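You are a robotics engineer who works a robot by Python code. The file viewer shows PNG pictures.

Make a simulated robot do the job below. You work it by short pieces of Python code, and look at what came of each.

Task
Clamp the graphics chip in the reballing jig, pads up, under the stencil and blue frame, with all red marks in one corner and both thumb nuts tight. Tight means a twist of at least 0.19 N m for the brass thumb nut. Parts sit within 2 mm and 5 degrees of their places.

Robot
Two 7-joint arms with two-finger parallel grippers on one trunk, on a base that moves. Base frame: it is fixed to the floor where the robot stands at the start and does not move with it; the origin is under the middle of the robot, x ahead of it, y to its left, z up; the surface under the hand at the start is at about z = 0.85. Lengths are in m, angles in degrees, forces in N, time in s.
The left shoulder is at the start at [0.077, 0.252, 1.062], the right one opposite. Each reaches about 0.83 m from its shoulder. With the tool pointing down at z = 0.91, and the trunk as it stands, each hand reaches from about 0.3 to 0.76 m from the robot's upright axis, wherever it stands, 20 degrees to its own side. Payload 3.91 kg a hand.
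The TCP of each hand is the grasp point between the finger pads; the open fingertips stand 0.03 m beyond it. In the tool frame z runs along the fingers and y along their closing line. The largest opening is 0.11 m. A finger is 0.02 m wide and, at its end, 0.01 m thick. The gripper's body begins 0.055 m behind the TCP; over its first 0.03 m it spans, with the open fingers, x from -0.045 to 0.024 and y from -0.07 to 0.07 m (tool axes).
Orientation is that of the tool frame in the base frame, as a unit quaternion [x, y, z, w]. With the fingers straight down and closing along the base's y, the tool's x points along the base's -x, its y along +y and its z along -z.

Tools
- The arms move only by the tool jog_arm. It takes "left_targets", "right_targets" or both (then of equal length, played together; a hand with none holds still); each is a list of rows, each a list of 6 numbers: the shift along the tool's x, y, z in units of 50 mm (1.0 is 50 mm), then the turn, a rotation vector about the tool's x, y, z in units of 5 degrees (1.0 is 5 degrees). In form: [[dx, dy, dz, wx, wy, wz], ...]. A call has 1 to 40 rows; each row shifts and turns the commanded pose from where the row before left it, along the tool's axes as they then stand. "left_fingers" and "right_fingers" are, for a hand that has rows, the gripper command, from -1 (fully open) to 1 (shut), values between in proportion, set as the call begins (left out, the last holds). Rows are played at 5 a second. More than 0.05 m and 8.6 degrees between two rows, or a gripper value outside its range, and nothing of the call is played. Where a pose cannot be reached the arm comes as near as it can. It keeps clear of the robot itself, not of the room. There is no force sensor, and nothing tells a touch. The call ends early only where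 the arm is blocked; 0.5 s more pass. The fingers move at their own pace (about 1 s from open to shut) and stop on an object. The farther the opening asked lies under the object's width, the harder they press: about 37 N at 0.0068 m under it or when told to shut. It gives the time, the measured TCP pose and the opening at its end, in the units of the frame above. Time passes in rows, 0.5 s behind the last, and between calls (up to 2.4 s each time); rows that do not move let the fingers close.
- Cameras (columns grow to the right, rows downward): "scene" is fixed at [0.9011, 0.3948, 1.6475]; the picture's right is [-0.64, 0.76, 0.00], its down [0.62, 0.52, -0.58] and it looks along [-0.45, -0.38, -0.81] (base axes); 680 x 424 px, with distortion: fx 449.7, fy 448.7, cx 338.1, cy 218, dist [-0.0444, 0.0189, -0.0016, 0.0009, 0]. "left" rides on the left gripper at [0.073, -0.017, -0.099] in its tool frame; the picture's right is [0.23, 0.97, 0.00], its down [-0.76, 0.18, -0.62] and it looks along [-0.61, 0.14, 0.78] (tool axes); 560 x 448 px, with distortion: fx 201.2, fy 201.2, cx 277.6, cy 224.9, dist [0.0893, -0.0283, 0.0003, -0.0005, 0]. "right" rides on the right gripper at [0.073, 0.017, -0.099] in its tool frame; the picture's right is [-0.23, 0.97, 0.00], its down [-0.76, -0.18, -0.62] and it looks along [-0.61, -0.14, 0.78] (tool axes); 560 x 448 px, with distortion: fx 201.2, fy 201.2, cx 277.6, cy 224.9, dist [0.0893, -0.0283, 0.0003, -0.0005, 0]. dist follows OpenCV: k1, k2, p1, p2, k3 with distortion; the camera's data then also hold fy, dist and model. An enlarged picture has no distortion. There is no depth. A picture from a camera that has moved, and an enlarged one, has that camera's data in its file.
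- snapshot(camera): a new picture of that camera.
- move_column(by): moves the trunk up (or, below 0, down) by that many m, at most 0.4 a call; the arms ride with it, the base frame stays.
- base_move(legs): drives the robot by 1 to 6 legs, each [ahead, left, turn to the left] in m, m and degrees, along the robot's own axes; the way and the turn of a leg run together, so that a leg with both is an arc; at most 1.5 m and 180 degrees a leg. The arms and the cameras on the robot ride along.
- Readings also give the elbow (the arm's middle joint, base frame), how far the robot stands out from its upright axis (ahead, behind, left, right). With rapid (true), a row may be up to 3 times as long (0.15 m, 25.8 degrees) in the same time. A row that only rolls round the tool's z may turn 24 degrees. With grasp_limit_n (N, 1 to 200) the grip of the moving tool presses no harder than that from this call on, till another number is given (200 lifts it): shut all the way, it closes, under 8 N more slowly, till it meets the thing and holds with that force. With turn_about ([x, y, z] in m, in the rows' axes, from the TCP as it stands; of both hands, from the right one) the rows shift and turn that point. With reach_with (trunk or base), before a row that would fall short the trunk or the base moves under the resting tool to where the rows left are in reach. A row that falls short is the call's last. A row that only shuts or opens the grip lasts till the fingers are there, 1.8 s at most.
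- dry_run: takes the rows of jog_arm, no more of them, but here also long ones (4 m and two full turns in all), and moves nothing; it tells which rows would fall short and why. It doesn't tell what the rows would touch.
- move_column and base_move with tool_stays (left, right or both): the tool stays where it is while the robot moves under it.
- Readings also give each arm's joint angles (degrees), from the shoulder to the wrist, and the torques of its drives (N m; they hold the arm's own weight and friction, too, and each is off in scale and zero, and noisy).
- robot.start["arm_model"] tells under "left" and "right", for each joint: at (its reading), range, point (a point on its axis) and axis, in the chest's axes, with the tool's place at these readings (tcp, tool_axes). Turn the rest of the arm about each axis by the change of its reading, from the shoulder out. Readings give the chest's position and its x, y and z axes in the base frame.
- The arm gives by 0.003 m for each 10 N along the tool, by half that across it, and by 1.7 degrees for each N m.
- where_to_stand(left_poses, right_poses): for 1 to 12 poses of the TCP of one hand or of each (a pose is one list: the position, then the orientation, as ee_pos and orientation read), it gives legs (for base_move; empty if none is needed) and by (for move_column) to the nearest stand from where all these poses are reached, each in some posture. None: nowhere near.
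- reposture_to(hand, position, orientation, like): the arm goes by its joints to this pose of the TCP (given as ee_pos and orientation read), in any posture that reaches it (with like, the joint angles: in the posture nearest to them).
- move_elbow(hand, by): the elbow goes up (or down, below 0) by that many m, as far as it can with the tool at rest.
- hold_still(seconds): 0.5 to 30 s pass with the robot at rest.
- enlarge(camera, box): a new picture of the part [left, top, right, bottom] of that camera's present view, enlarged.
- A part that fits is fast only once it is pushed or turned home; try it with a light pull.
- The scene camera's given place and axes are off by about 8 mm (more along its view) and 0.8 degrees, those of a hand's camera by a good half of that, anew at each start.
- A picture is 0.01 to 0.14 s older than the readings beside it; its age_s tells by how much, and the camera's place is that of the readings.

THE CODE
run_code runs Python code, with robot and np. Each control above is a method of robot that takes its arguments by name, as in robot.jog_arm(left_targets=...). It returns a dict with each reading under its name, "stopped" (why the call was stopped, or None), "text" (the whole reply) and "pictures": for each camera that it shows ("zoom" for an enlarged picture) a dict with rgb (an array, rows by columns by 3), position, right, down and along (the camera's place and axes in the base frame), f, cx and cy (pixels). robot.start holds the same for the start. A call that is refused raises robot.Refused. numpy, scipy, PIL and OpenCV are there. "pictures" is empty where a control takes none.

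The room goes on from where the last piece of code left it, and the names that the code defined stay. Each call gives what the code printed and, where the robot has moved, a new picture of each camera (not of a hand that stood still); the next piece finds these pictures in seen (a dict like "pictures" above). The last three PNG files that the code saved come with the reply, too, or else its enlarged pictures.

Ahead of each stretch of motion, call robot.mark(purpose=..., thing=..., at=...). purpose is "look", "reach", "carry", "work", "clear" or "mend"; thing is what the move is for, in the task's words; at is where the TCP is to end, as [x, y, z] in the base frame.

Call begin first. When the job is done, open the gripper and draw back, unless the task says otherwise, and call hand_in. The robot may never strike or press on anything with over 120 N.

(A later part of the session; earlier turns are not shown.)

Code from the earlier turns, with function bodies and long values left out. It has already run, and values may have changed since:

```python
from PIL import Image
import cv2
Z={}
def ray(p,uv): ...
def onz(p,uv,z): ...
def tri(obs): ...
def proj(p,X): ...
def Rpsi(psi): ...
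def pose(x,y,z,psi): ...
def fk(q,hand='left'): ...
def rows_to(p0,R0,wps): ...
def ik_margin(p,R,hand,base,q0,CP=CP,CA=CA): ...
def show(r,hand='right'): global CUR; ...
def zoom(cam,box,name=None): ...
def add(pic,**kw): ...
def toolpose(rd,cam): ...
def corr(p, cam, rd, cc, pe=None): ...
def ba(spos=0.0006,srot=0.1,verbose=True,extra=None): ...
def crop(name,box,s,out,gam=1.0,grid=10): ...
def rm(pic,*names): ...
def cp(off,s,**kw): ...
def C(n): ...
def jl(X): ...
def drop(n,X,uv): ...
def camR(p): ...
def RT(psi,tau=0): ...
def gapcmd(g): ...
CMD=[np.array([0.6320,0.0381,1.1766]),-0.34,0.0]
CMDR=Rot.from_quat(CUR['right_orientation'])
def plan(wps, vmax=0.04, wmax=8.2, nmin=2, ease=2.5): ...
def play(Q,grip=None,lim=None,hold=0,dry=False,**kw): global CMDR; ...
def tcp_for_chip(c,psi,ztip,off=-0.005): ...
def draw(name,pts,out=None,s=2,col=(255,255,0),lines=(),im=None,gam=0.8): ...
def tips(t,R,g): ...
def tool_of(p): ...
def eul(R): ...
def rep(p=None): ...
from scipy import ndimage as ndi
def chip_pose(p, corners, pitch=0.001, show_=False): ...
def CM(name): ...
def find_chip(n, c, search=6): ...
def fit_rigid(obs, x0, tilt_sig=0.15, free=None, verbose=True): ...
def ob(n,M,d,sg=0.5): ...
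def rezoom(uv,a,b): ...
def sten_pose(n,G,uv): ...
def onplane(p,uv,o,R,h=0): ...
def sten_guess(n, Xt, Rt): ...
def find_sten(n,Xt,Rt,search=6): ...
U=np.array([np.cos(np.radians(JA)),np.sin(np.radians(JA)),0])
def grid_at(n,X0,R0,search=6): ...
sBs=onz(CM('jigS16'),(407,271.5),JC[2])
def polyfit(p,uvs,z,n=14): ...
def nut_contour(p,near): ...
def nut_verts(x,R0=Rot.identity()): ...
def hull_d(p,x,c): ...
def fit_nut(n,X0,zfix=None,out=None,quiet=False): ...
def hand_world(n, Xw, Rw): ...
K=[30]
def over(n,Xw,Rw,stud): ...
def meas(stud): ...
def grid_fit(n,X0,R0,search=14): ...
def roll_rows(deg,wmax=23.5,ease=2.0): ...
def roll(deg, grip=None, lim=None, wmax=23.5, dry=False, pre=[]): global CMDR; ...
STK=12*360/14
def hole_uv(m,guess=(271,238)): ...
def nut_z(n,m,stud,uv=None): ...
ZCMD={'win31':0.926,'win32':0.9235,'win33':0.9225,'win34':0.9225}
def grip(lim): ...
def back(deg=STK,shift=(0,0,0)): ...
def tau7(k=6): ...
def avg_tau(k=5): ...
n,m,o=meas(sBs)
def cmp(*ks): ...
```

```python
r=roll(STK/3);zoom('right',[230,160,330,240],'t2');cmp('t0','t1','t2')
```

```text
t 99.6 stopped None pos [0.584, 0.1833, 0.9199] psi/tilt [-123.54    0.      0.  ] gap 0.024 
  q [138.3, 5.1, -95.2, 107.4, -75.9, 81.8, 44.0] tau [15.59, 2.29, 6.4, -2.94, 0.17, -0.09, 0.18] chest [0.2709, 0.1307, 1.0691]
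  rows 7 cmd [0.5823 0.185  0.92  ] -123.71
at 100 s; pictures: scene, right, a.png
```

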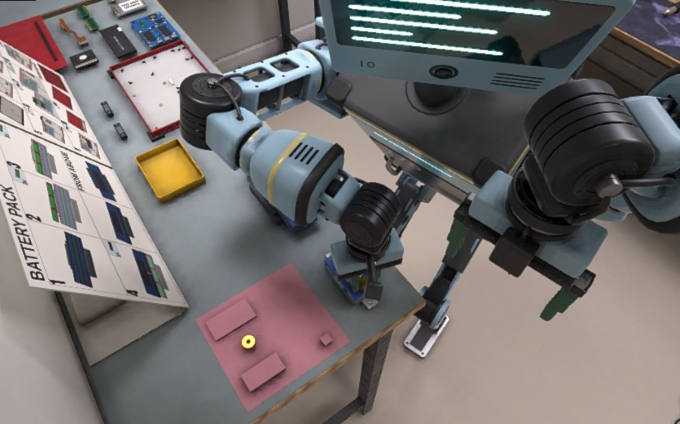

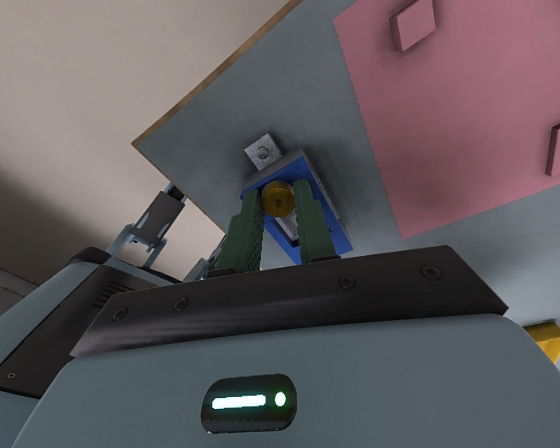

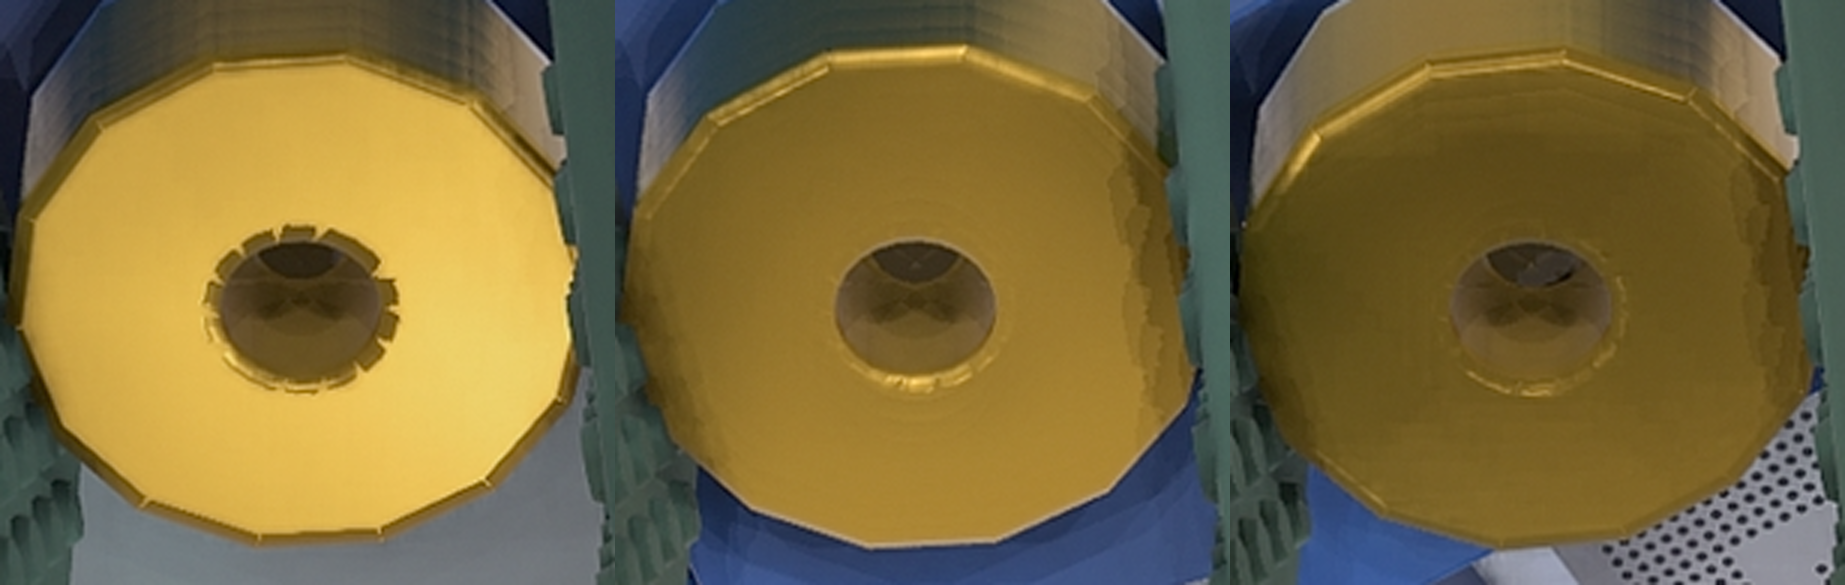

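```python
avg_tau(4)
def rim(k,c=None):
    im=Z[k]['rgb'].astype(float).mean(2);c=hole_uv(k) if c is None else c
    w=im[int(c[1])-42:int(c[1])+42,int(c[0])-45:int(c[0])+45];w=w-ndi.gaussian_filter(w,4);w=np.clip(128+w/np.percentile(np.abs(w),80)*45,0,255).astype(np.uint8)
    return cv2.resize(w,None,fx=6,fy=6,interpolation=cv2.INTER_CUBIC)
Image.fromarray(np.hstack([rim(k,(270,237)) for k in('t0','t1','t2')])).save('a.png')
```

```text
tau7 [0.13 0.02 0.08 0.07] mean [15.44  1.77  6.72 -3.18  0.07  0.04  0.08] q7 44.0
at 102 s; pictures: scene, a.png
```

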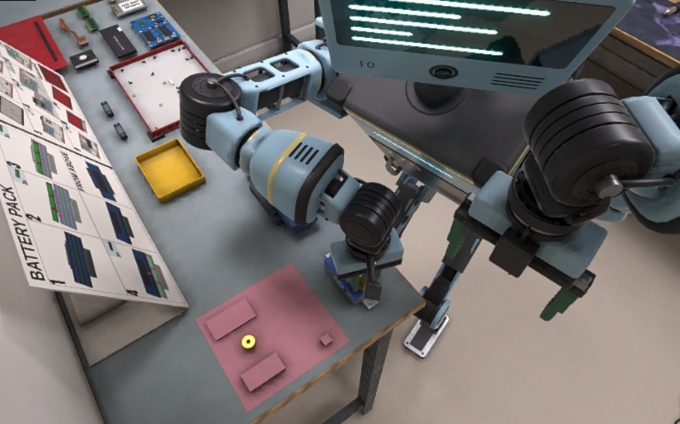

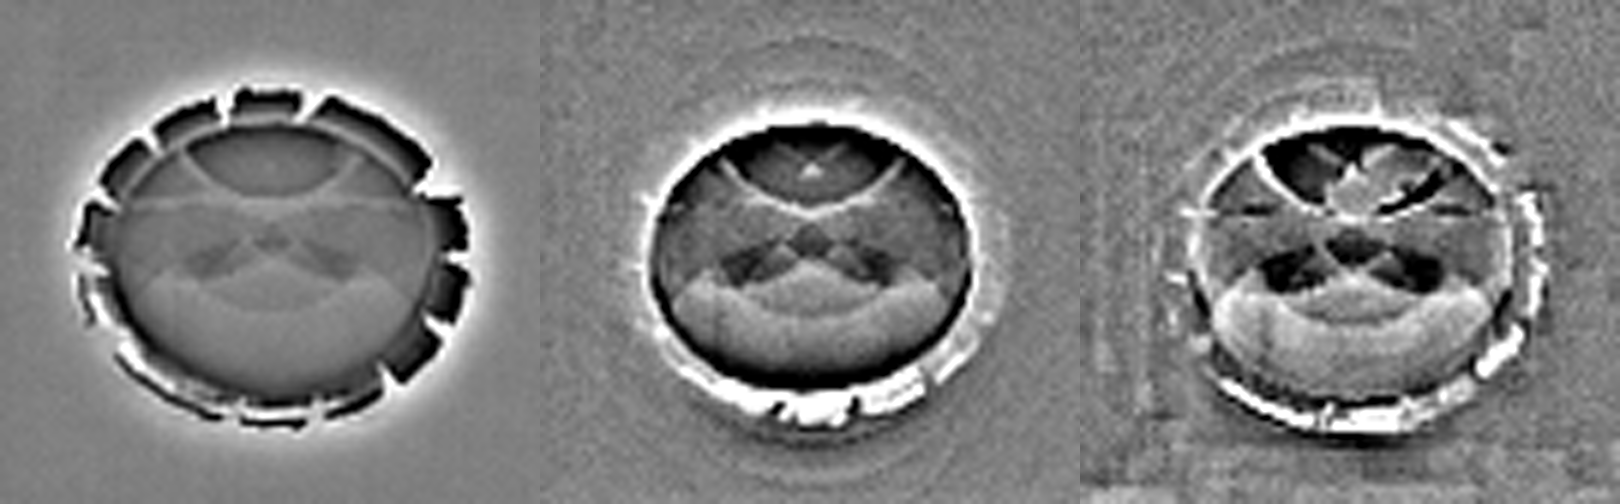

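```python
r=roll(STK/6,wmax=12);zoom('right',[230,160,330,240],'t3');cmp('t1','t2','t3')
Image.fromarray(np.hstack([rim(k,(270,237)) for k in('t0','t2','t3')])).save('b.png')
```

```text
t 103.7 stopped None pos [0.5839, 0.1834, 0.9198] psi/tilt [-174.84    0.      0.  ] gap 0.0233 
  q [141.8, 4.7, -98.3, 107.5, -73.4, 78.2, 94.5] tau [16.38, 1.89, 7.25, -3.62, 0.07, 0.12, 0.08] chest [0.271, 0.1308, 1.069]
  rows 7 cmd [0.5823 0.185  0.92  ] -175.14
at 104 s; pictures: scene, right, a.png, b.png
```

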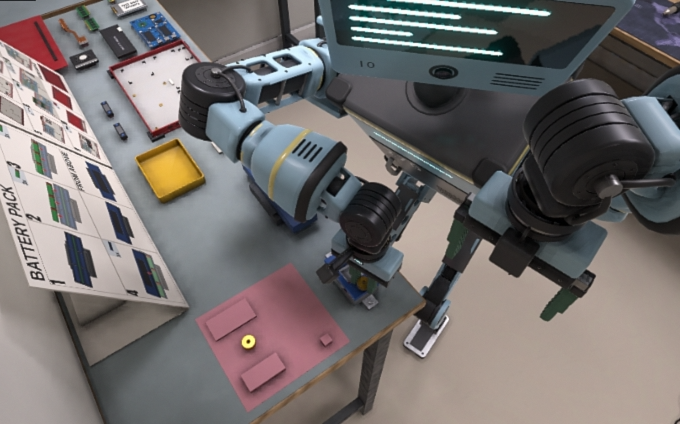

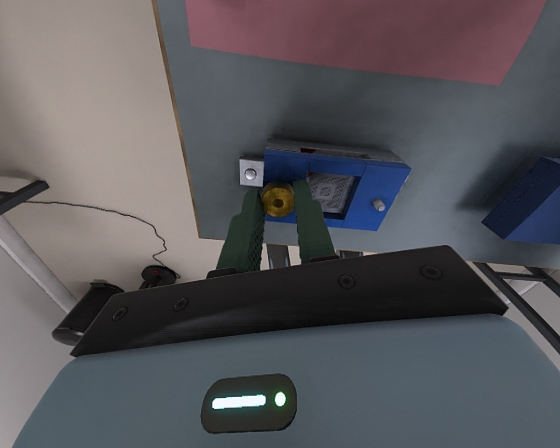

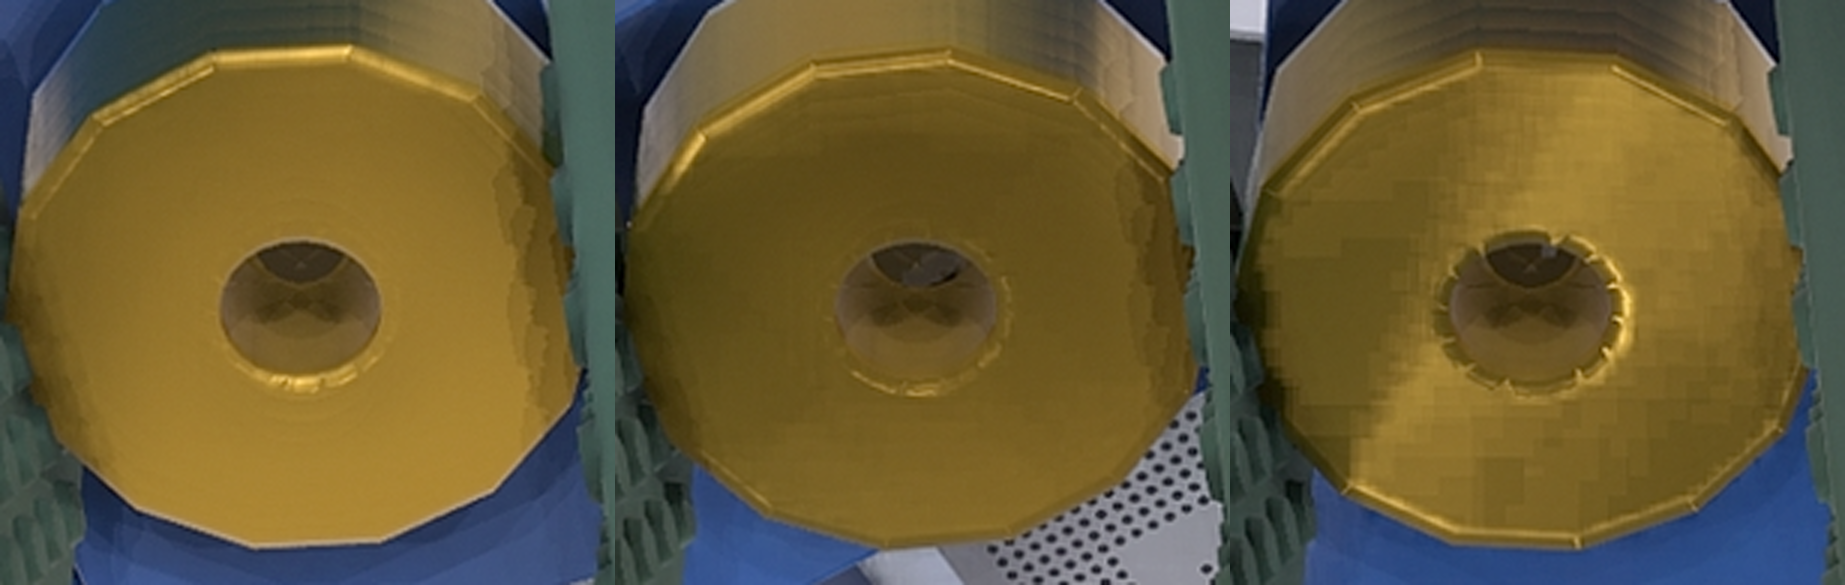

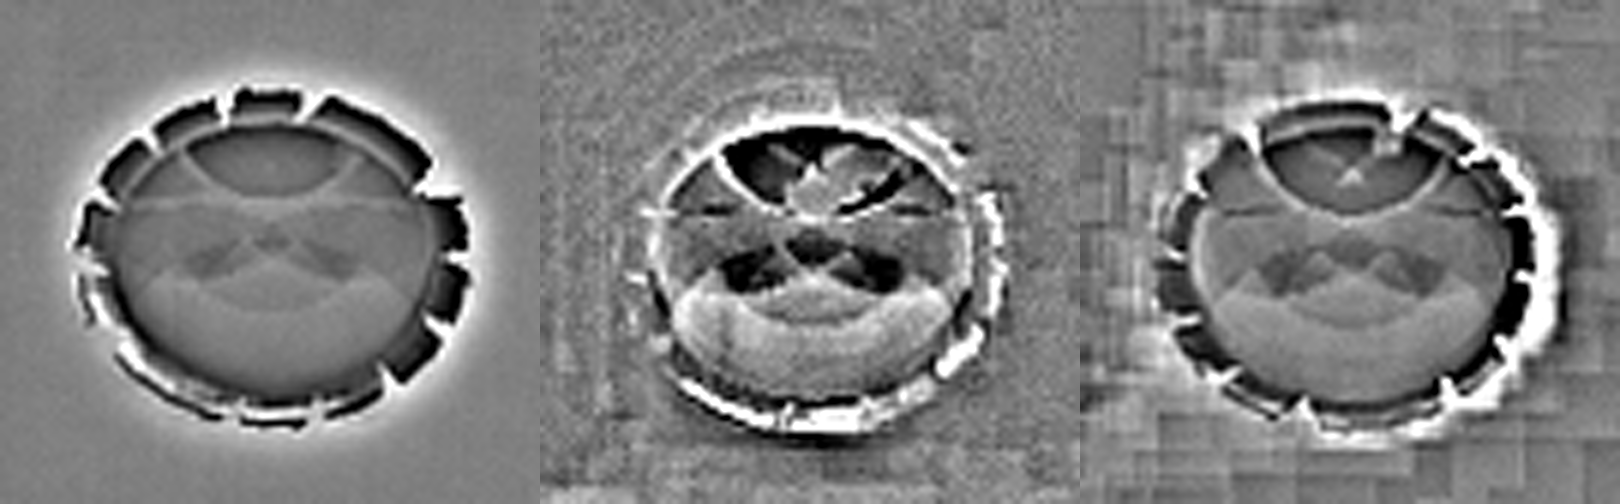

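```python
robot.mark(purpose='work',thing='brass thumb nut',at=list(map(float,CMD[0])))
grip(25);zoom('right',[230,160,330,240],'t4')
r=roll(10,wmax=5);zoom('right',[230,160,330,240],'t5');avg_tau(2);cmp('t3','t4','t5')
```

```text
t 104.6 stopped None pos [0.5839, 0.1834, 0.9198] psi/tilt [-174.73    0.      0.  ] gap 0.0228 
  q [141.8, 4.7, -98.3, 107.5, -73.3, 78.3, 94.4] tau [17.07, 2.32, 8.29, -4.18, 0.03, 0.17, 0.13] chest [0.2711, 0.1308, 1.069]
t 105.5 stopped None pos [0.584, 0.1835, 0.9203] psi/tilt [175.07  -0.11   0.  ] gap 0.0232 
  q [142.5, 4.4, -99.7, 107.4, -72.7, 76.7, 104.0] tau [17.34, 3.22, 8.75, -4.17, 0.06, 0.08, 0.25] chest [0.2712, 0.1315, 1.0727]
  rows 2 cmd [0.5823 0.185  0.92  ] -185.14
tau7 [0.09 0.02] mean [17.28  3.16  8.37 -4.39 -0.02  0.12  0.06] q7 104.1
at 106 s; pictures: scene, right, a.png
```

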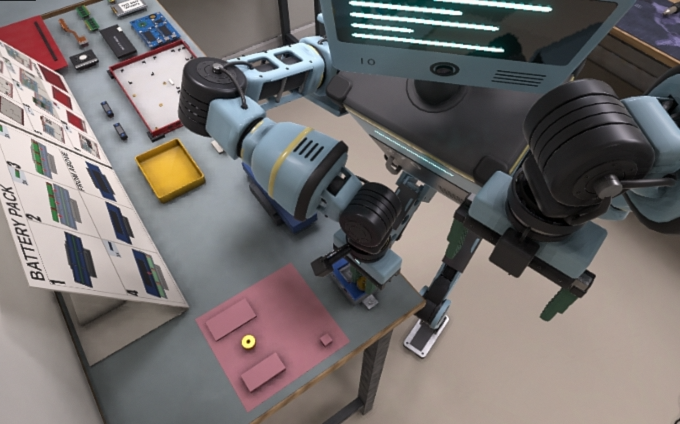

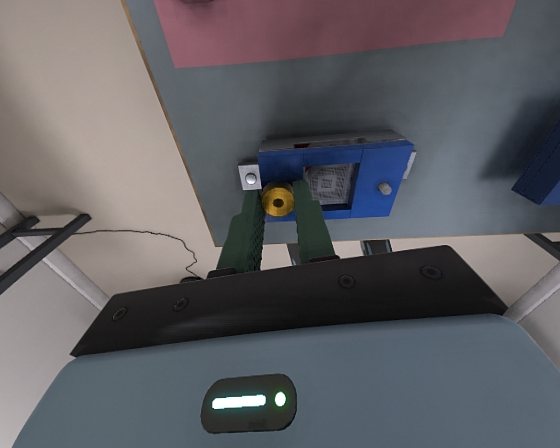

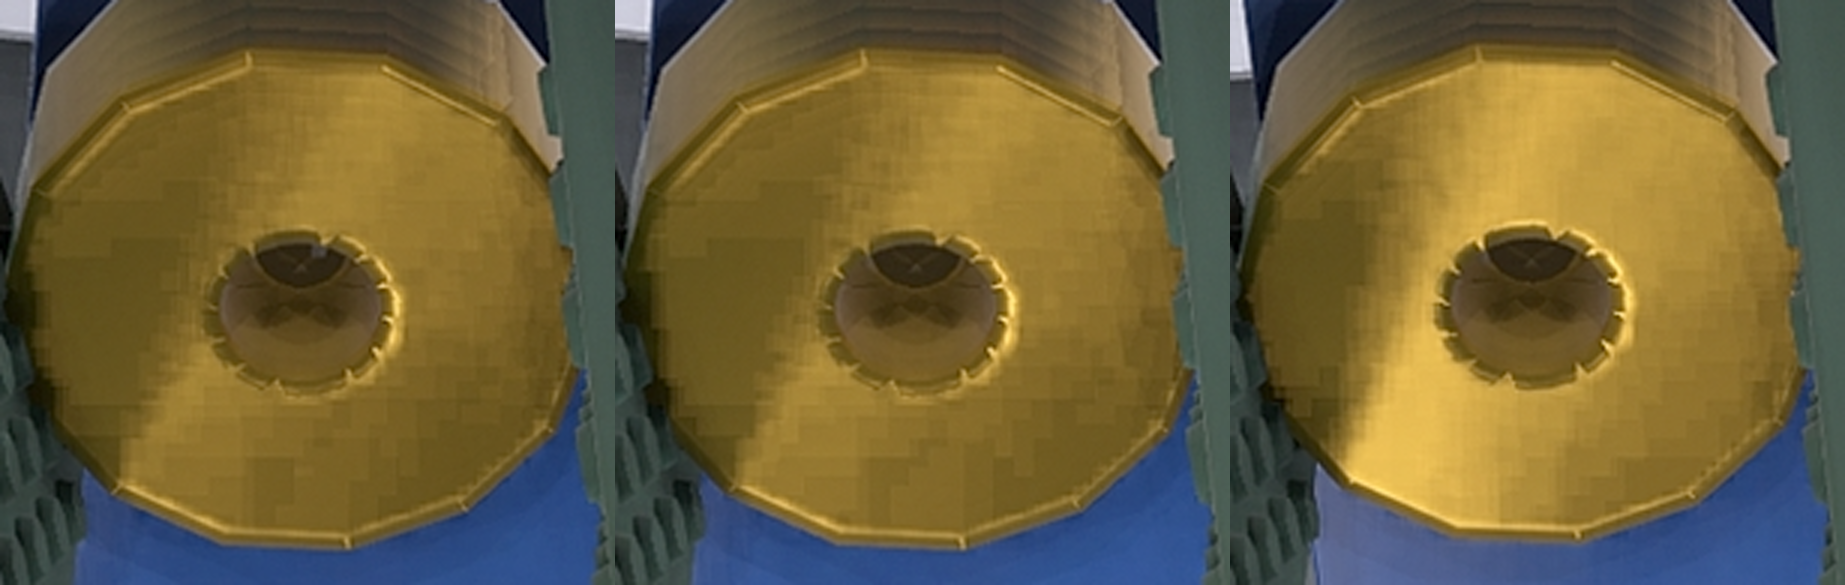

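```python
r=roll(12,wmax=6);zoom('right',[230,160,330,240],'t6');avg_tau(1);cmp('t4','t5','t6')
```

```text
t 107.2 stopped None pos [0.584, 0.1835, 0.9203] psi/tilt [163.32  -0.11   0.02] gap 0.0232 
  q [143.4, 4.2, -100.5, 107.4, -71.9, 75.7, 115.5] tau [17.08, 2.86, 7.75, -4.8, 0.21, 0.13, 0.25] chest [0.2712, 0.1315, 1.0726]
  rows 2 cmd [0.5823 0.185  0.92  ] -197.14
tau7 [0.09] mean [17.51  3.32  8.35 -4.59  0.    0.21  0.09] q7 115.6
at 108 s; pictures: scene, right, a.png
```

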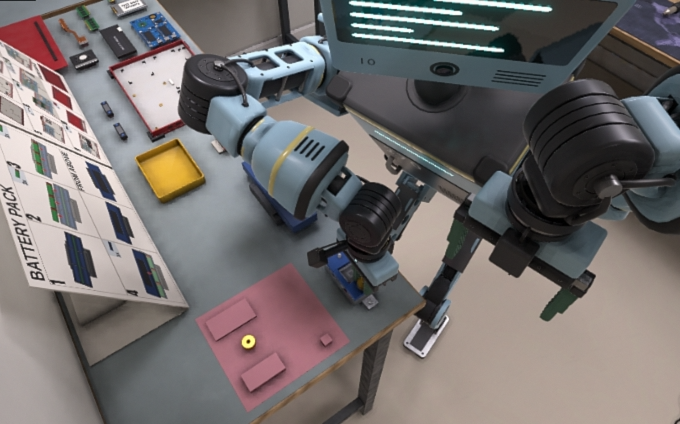

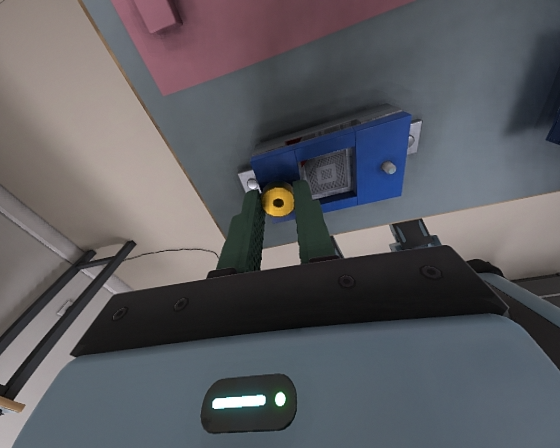

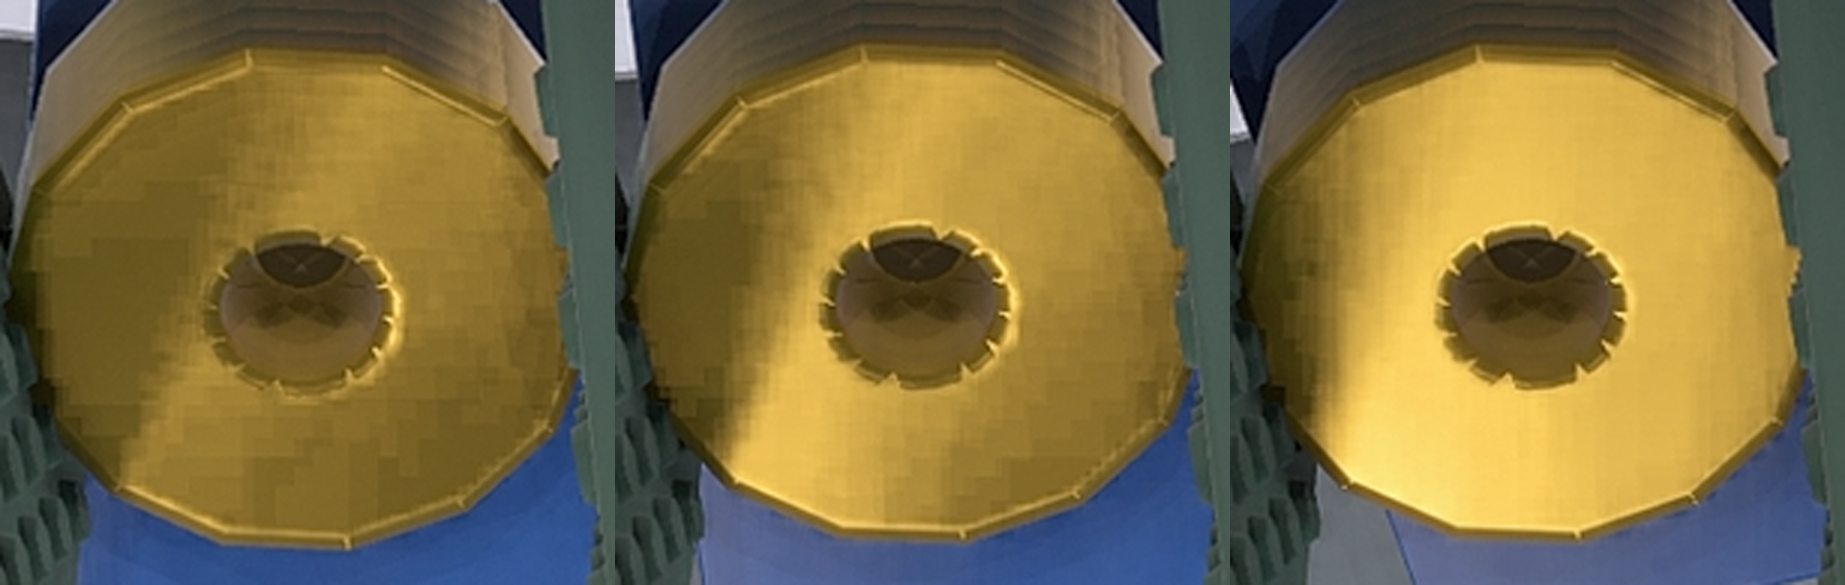

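```python
r=roll(18,wmax=9);zoom('right',[230,160,330,240],'t7');avg_tau(1);cmp('t5','t6','t7')
```

```text
t 108.4 stopped None pos [0.584, 0.1835, 0.9203] psi/tilt [145.34   0.     0.  ] gap 0.0232 
  q [145.0, 3.9, -101.9, 107.4, -70.6, 74.1, 132.9] tau [17.58, 3.39, 7.58, -4.44, 0.06, 0.03, 0.24] chest [0.2712, 0.1316, 1.0726]
  rows 2 cmd [0.5823 0.185  0.92  ] -215.14
tau7 [0.14] mean [17.08  3.57  8.31 -4.98  0.03  0.09  0.14] q7 133.1
at 109 s; pictures: scene, right, a.png
```

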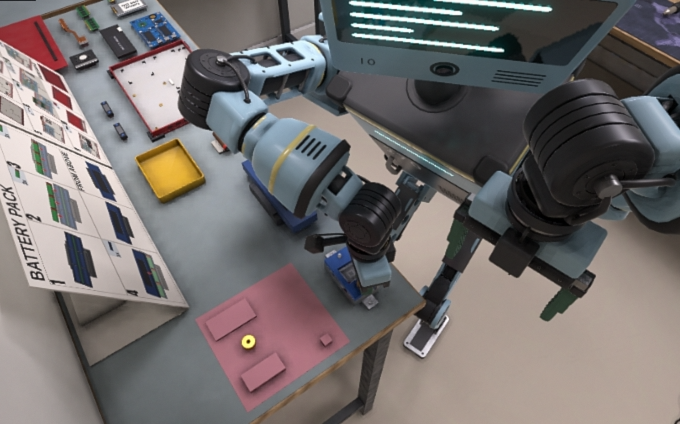

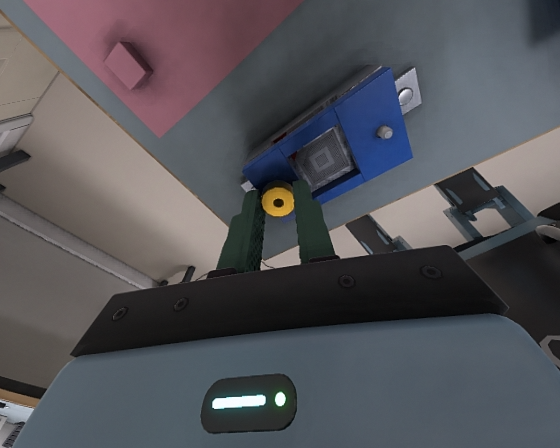

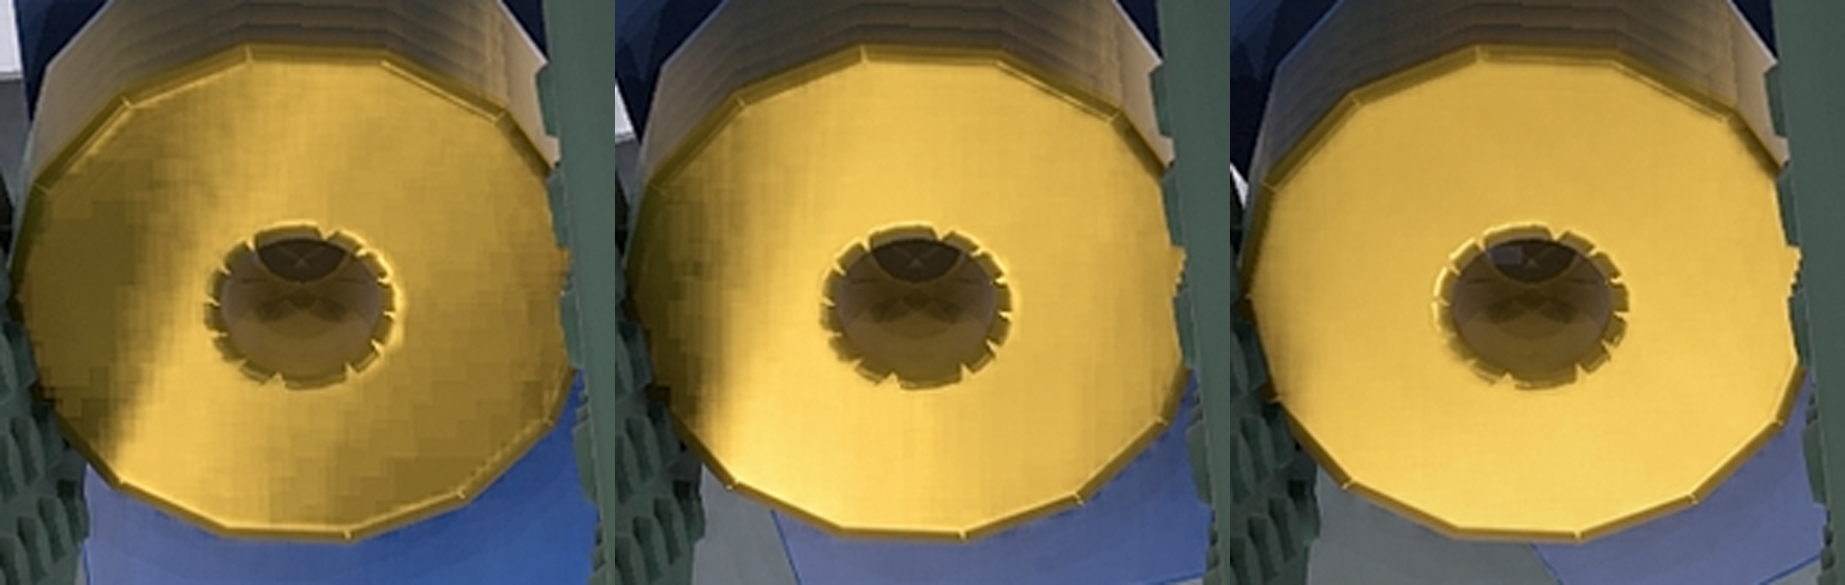

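```python
r=roll(30,wmax=15);zoom('right',[230,160,330,240],'t8');avg_tau(1);cmp('t6','t7','t8')
n,m,o=meas(sBs);ZCMD[n]=CMD[0][2];zz=nut_z(n,m,sBs)
```

```text
t 109.7 stopped None pos [0.5839, 0.1837, 0.9206] psi/tilt [115.16   0.19  -0.12] gap 0.0234 
  q [149.1, 2.7, -105.4, 107.4, -67.3, 70.3, 161.7] tau [17.0, 3.73, 7.71, -4.66, 0.13, -0.11, 0.27] chest [0.2713, 0.1317, 1.0724]
  rows 2 cmd [0.5823 0.185  0.92  ] -245.14
tau7 [0.13] mean [16.17  4.88  7.74 -5.17  0.05  0.09  0.13] q7 161.9
  grid (508, 0.04) | grip point over the stud top [-0.04 -0.04  5.31] psi 114.99 cmd z 0.92
  bore [270. 234.] nut top over the stud top [-0.02  0.04  4.94] (508, 0.04)
at 110 s; pictures: scene, right, a.png
```

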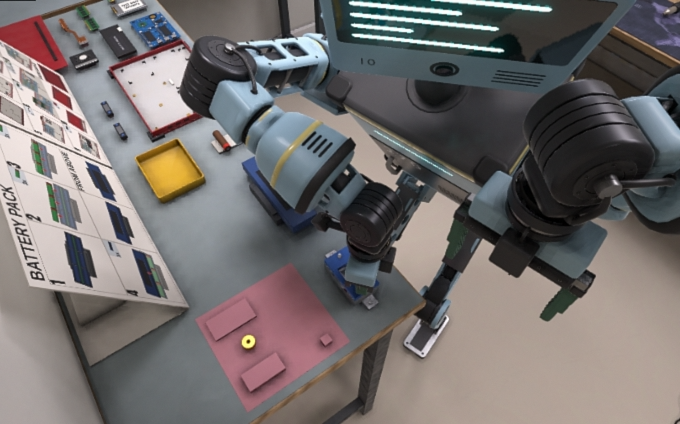

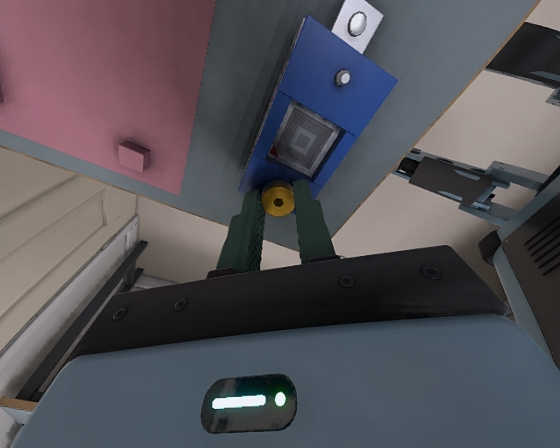

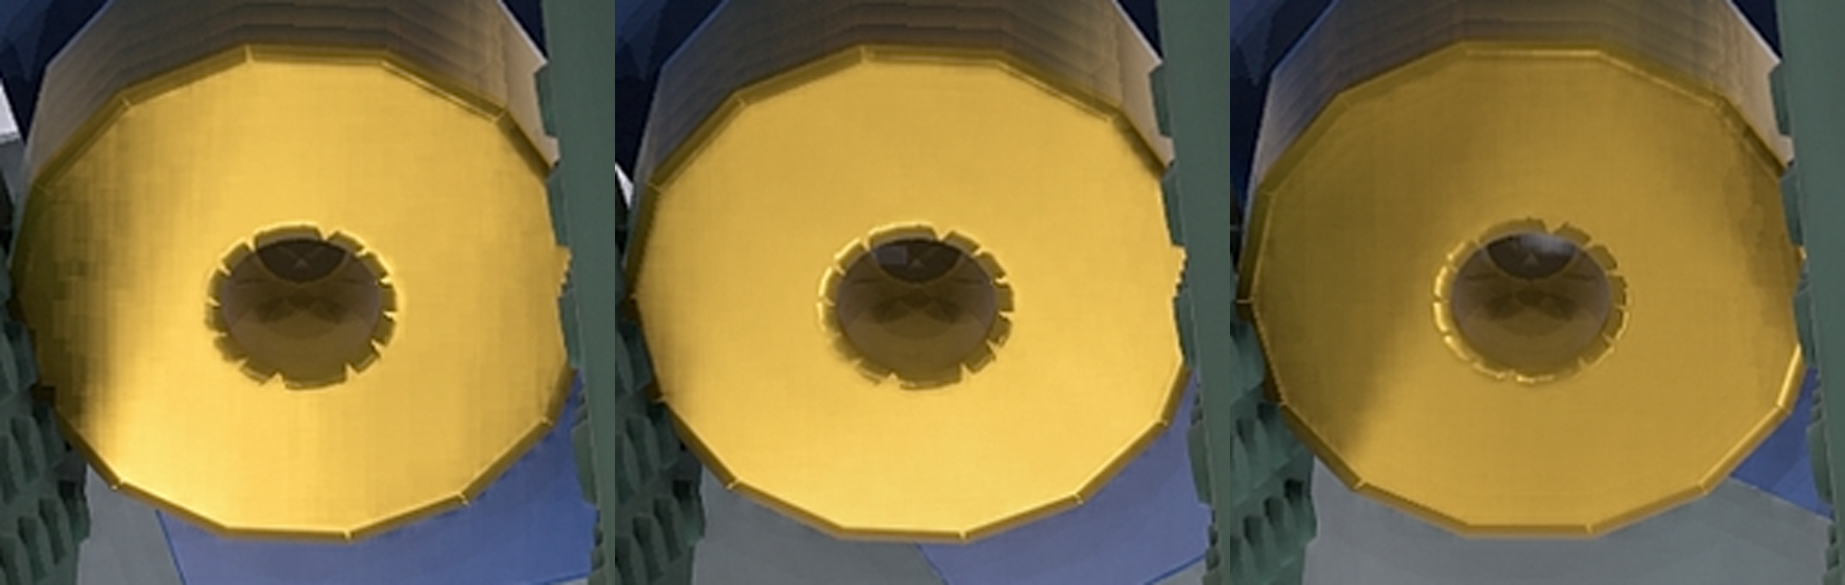

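```python
r=back(2*360/14-3)
grip(35);zoom('right',[230,160,330,240],'t9')
r=roll(30,wmax=15);zoom('right',[230,160,330,240],'t10');avg_tau(1);cmp('t8','t9','t10')
```

```text
t 112.3 stopped None pos [0.5832, 0.1857, 0.9221] psi/tilt [163.2   -0.02  -0.11] gap 0.0332 
  q [143.3, 4.2, -100.2, 107.2, -71.9, 76.2, 115.5] tau [15.42, 2.55, 5.9, -3.98, 0.12, 0.02, 0.14] chest [0.2711, 0.1315, 1.0724]
  rows 7 cmd [0.5823 0.185  0.92  ] -196.71
t 113.6 stopped None pos [0.5831, 0.1854, 0.9226] psi/tilt [163.32   0.02   0.11] gap 0.0229 
  q [143.4, 4.2, -100.2, 107.2, -71.9, 76.3, 115.3] tau [13.26, 2.57, 4.86, -3.36, 0.08, -0.21, 0.08] chest [0.2709, 0.1314, 1.0725]
t 114.4 stopped None pos [0.583, 0.1853, 0.9226] psi/tilt [134.1    0.09   0.21] gap 0.0229 
  q [145.9, 3.7, -102.5, 107.2, -69.8, 73.7, 143.7] tau [14.05, 1.04, 5.82, -3.33, 0.31, -0.63, 0.42] chest [0.271, 0.1312, 1.0724]
  rows 2 cmd [0.5823 0.185  0.92  ] -226.71
tau7 [0.18] mean [14.14  0.8   5.67 -3.54  0.36 -0.54  0.18] q7 144.1
at 115 s; pictures: scene, right, a.png
```

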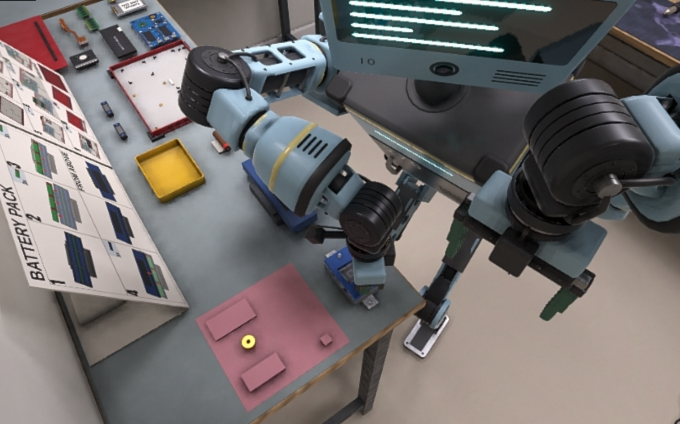

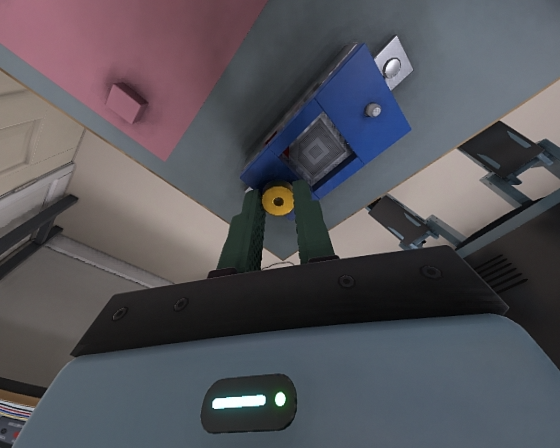

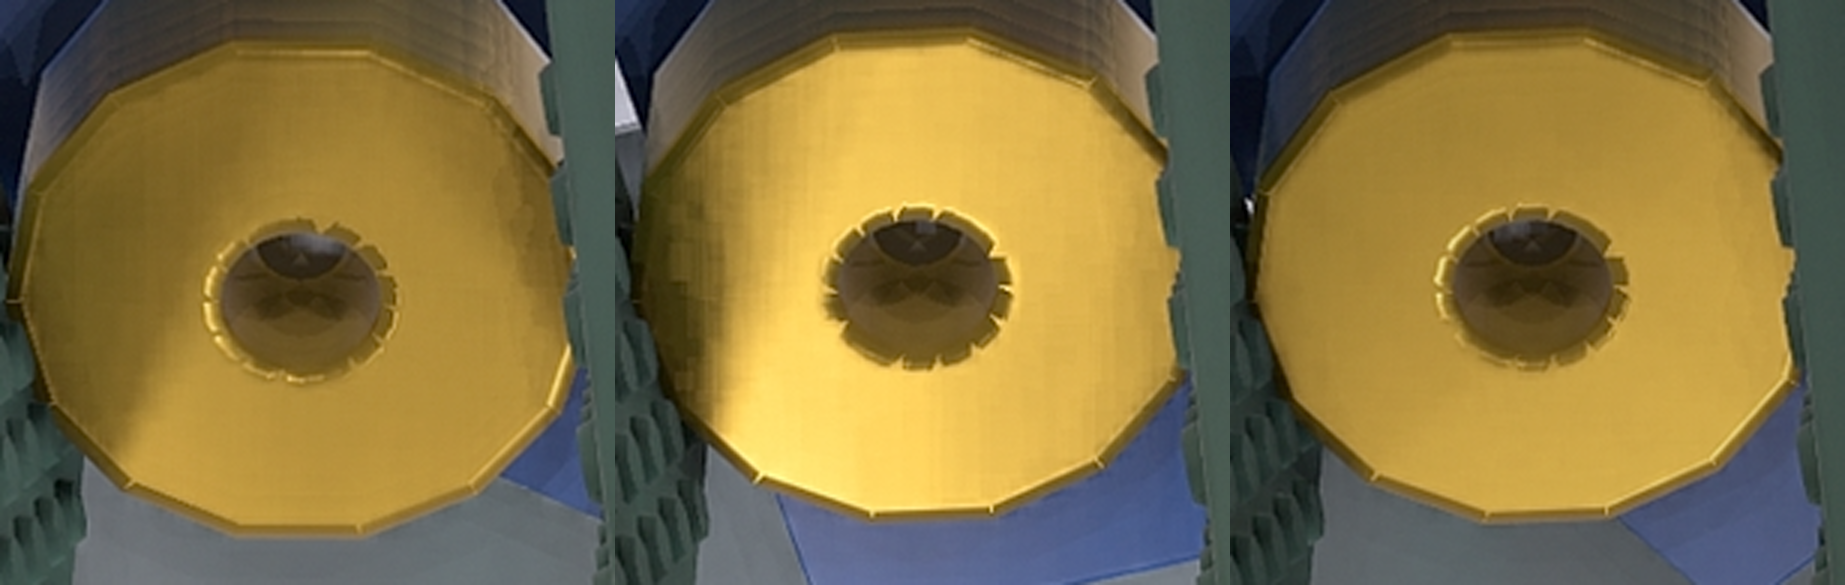

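```python
robot.mark(purpose='clear',thing='brass thumb nut',at=list(map(float,CMD[0])))
r=robot.jog_arm(right_targets=[[0]*6],right_fingers=gapcmd(0.037));show(r)
assert r['right_finger_gap']>0.033
N2=np.array([0.7913,0.0917,0.8655]);OFF=np.array([0.0008,-0.0007,0.0006]);P2=-74.7
h=N2+[0,0,0.04]-OFF
Q=plan([(CMD[0]+[0,0,0.028],CMD[1]+14,0),(np.array([0.68,0.142,0.952]),-150,0),(h+[-0.004,0.002,0.018],P2-10,0),(h,P2,0)],vmax=0.03)
play(Q,dry=True)
robot.mark(purpose='reach',thing='brass thumb nut',at=list(map(float,h)))
r=play(Q);rep()
zoom('scene',[295,235,408,310],'jigS41');zoom('right',[230,150,330,230],'nutR41');t,R=tool_of(Z['nutR41'])
x=fit_nut('nutR41',N2,out='a.png');x=fit_nut('nutR41',N2,zfix=t[2]-0.040)
crop('jigS41',[170,40,520,423],2.5,'b.png',0.9,20);
```

```text
t 115.5 stopped None pos [0.5829, 0.1848, 0.9204] psi/tilt [133.23   0.05   0.11] gap 0.0369 
  q [145.9, 3.5, -102.7, 107.3, -69.9, 73.4, 144.8] tau [15.07, 2.74, 5.61, -3.24, -0.01, 0.05, 0.11] chest [0.2711, 0.1316, 1.0724]
21 every row is in reach
t 120.0 stopped None pos [0.7914, 0.0928, 0.906] psi/tilt [-74.63  -0.09   0.07] gap 0.0369 
  q [128.5, 12.0, -94.0, 73.6, -83.4, 89.2, -44.3] tau [20.08, 0.02, 6.22, -2.09, 0.09, 0.05, 0.02] chest [0.27, 0.1315, 1.0744]
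  rows 21 cmd [0.7905 0.0924 0.9049] -74.7 0.0
  tool by camera [0.7905 0.0927 0.9057] [-74.56   0.2    0.04] minus cmd mm [0.03 0.26 0.83] reading minus cmd [0.9 0.4 1.1]
  nut [0.7907 0.0912 0.8641] vertex 2.8 med 0.30 in tool [-1.6  -0.23 41.61] flat-vs-fingers 0.2
  (grow -1.02px) nut [0.7907 0.092  0.8657] vertex 2.8 med 0.29 in tool [-0.78 -0.04 40.  ] flat-vs-fingers 0.2
at 120 s; pictures: scene, right, a.png, b.png
```

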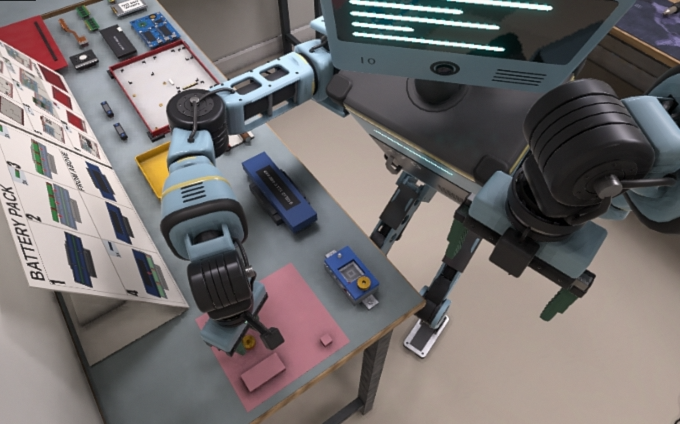

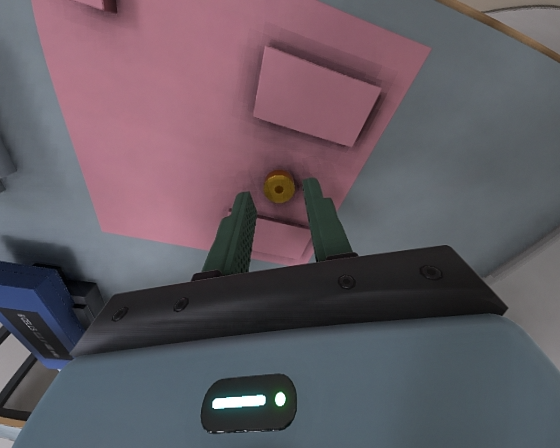

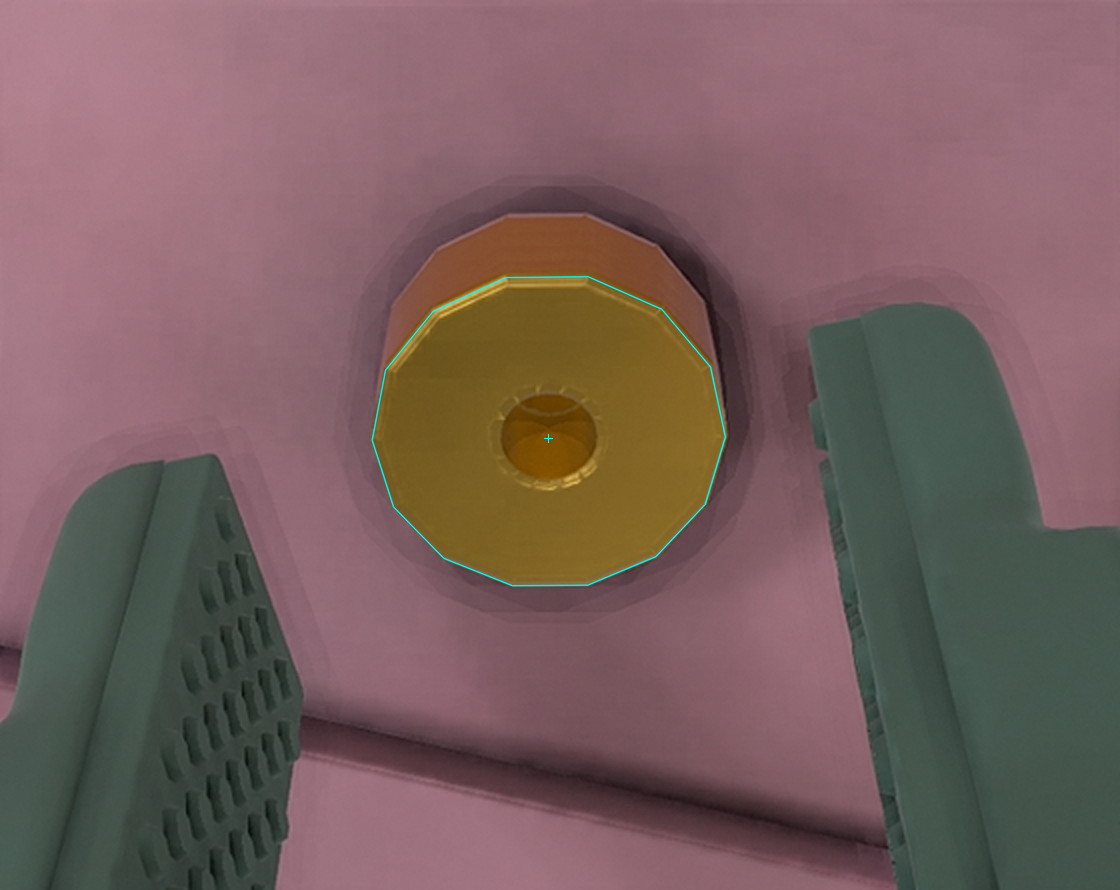

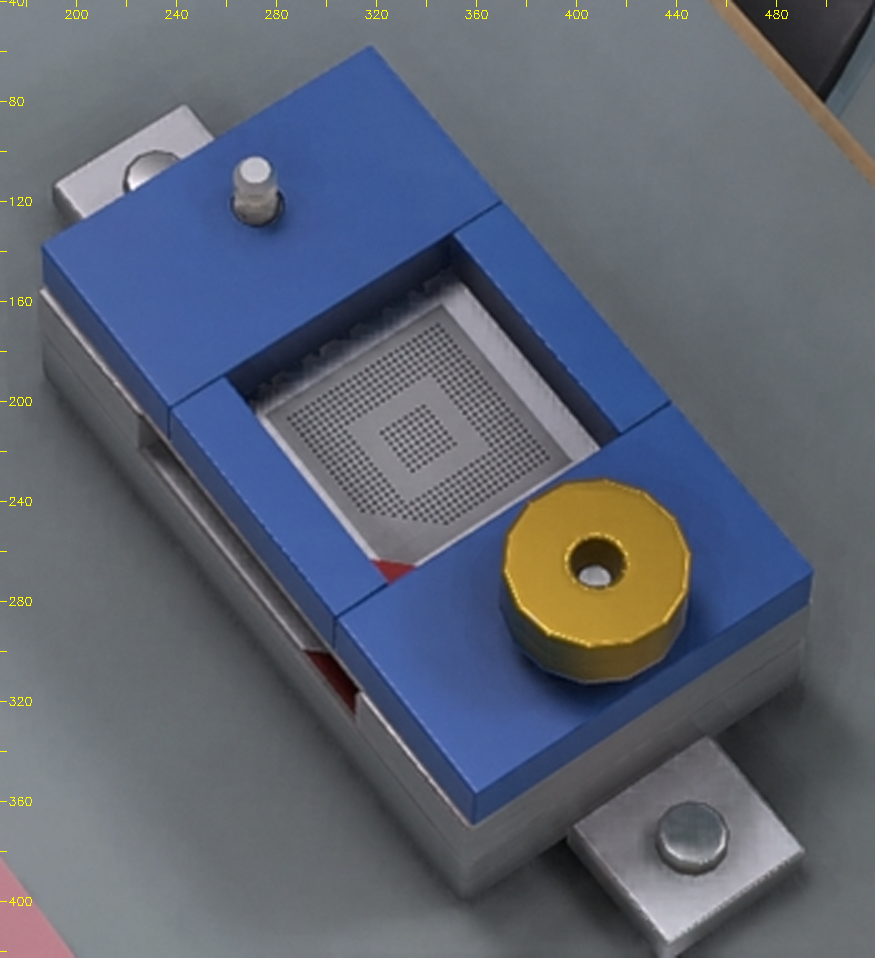

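```python
zoom('left',[85,12,165,77],'studL41')
g=CMD[0]+CMDR.apply([-0.0004,0.0004,0.0194])
robot.mark(purpose='reach',thing='brass thumb nut',at=list(map(float,g)))
r=play(plan([(g,CMD[1],0)],vmax=0.008),grip=gapcmd(0.033))
r=grip(12)
zoom('right',[230,160,330,240],'nutR42');t,R=tool_of(Z['nutR42'])
x=fit_nut('nutR42',t-[0,0,0.0208],zfix=t[2]-0.0208);NT=R.inv().apply(x[:3]-t);print(hole_uv('nutR42'))
assert 0.022<r['right_finger_gap']<0.026 and abs(NT[0]+0.0004)<0.001
PA=84
h=np.array([0.5823,0.1850,0.9322])-U*0.076
Q=plan([(CMD[0]+[-0.002,0,0.03],P2+14,0),(np.array([0.67,0.10,0.955]),5,0),(h+[0.006,0,0.012],PA-10,0),(h,PA,0)],vmax=0.025)
play(Q,dry=True)
robot.mark(purpose='carry',thing='brass thumb nut',at=list(map(float,h)))
r=play(Q);rep()
zoom('right',[230,160,330,240],'nutR43');zoom('right',[200,95,350,215],'jigR43');zoom('scene',[295,235,408,310],'jigS43');zoom('left',[85,12,165,77],'studL43');
```

```text
t 121.3 stopped None pos [0.7912, 0.0923, 0.8867] psi/tilt [-74.63  -0.09   0.07] gap 0.0323 
  q [126.8, 12.2, -94.8, 73.8, -84.7, 87.6, -44.2] tau [20.47, 0.32, 6.11, -1.58, 0.09, 0.0, 0.07] chest [0.27, 0.1314, 1.0744]
  rows 5 cmd [0.791  0.0921 0.8855] -74.7 0.0
t 122.5 stopped None pos [0.7912, 0.0923, 0.8866] psi/tilt [-74.63  -0.09   0.07] gap 0.0228 
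  q [126.8, 12.2, -94.8, 73.8, -84.7, 87.6, -44.2] tau [20.3, 0.17, 6.34, -2.4, 0.05, 0.02, 0.1] chest [0.27, 0.1314, 1.0744]
  (grow -0.80px) nut [0.7901 0.0926 0.865 ] vertex 6.7 med 0.84 in tool [ 0.08 -0.42 20.8 ] flat-vs-fingers 4.2
[268. 230.]
22 every row is in reach
t 127.2 stopped None pos [0.5648, 0.1113, 0.9324] psi/tilt [84.08  0.24 -0.09] gap 0.0228 
  q [127.4, 17.1, -83.1, 121.3, -81.5, 94.8, -159.4] tau [15.39, -0.65, 6.04, -2.0, 0.02, 0.06, 0.02] chest [0.2704, 0.1299, 1.0718]
  rows 22 cmd [0.5635 0.1114 0.9322] 84.0 0.0
  tool by camera [0.5627 0.1114 0.9317] [84.05  0.22 -0.07] minus cmd mm [-0.81  0.07 -0.46] reading minus cmd [ 1.34 -0.07  0.2 ]
at 127 s; pictures: scene, right, 303_zoom.png, 304_zoom.png, 305_zoom.png
```

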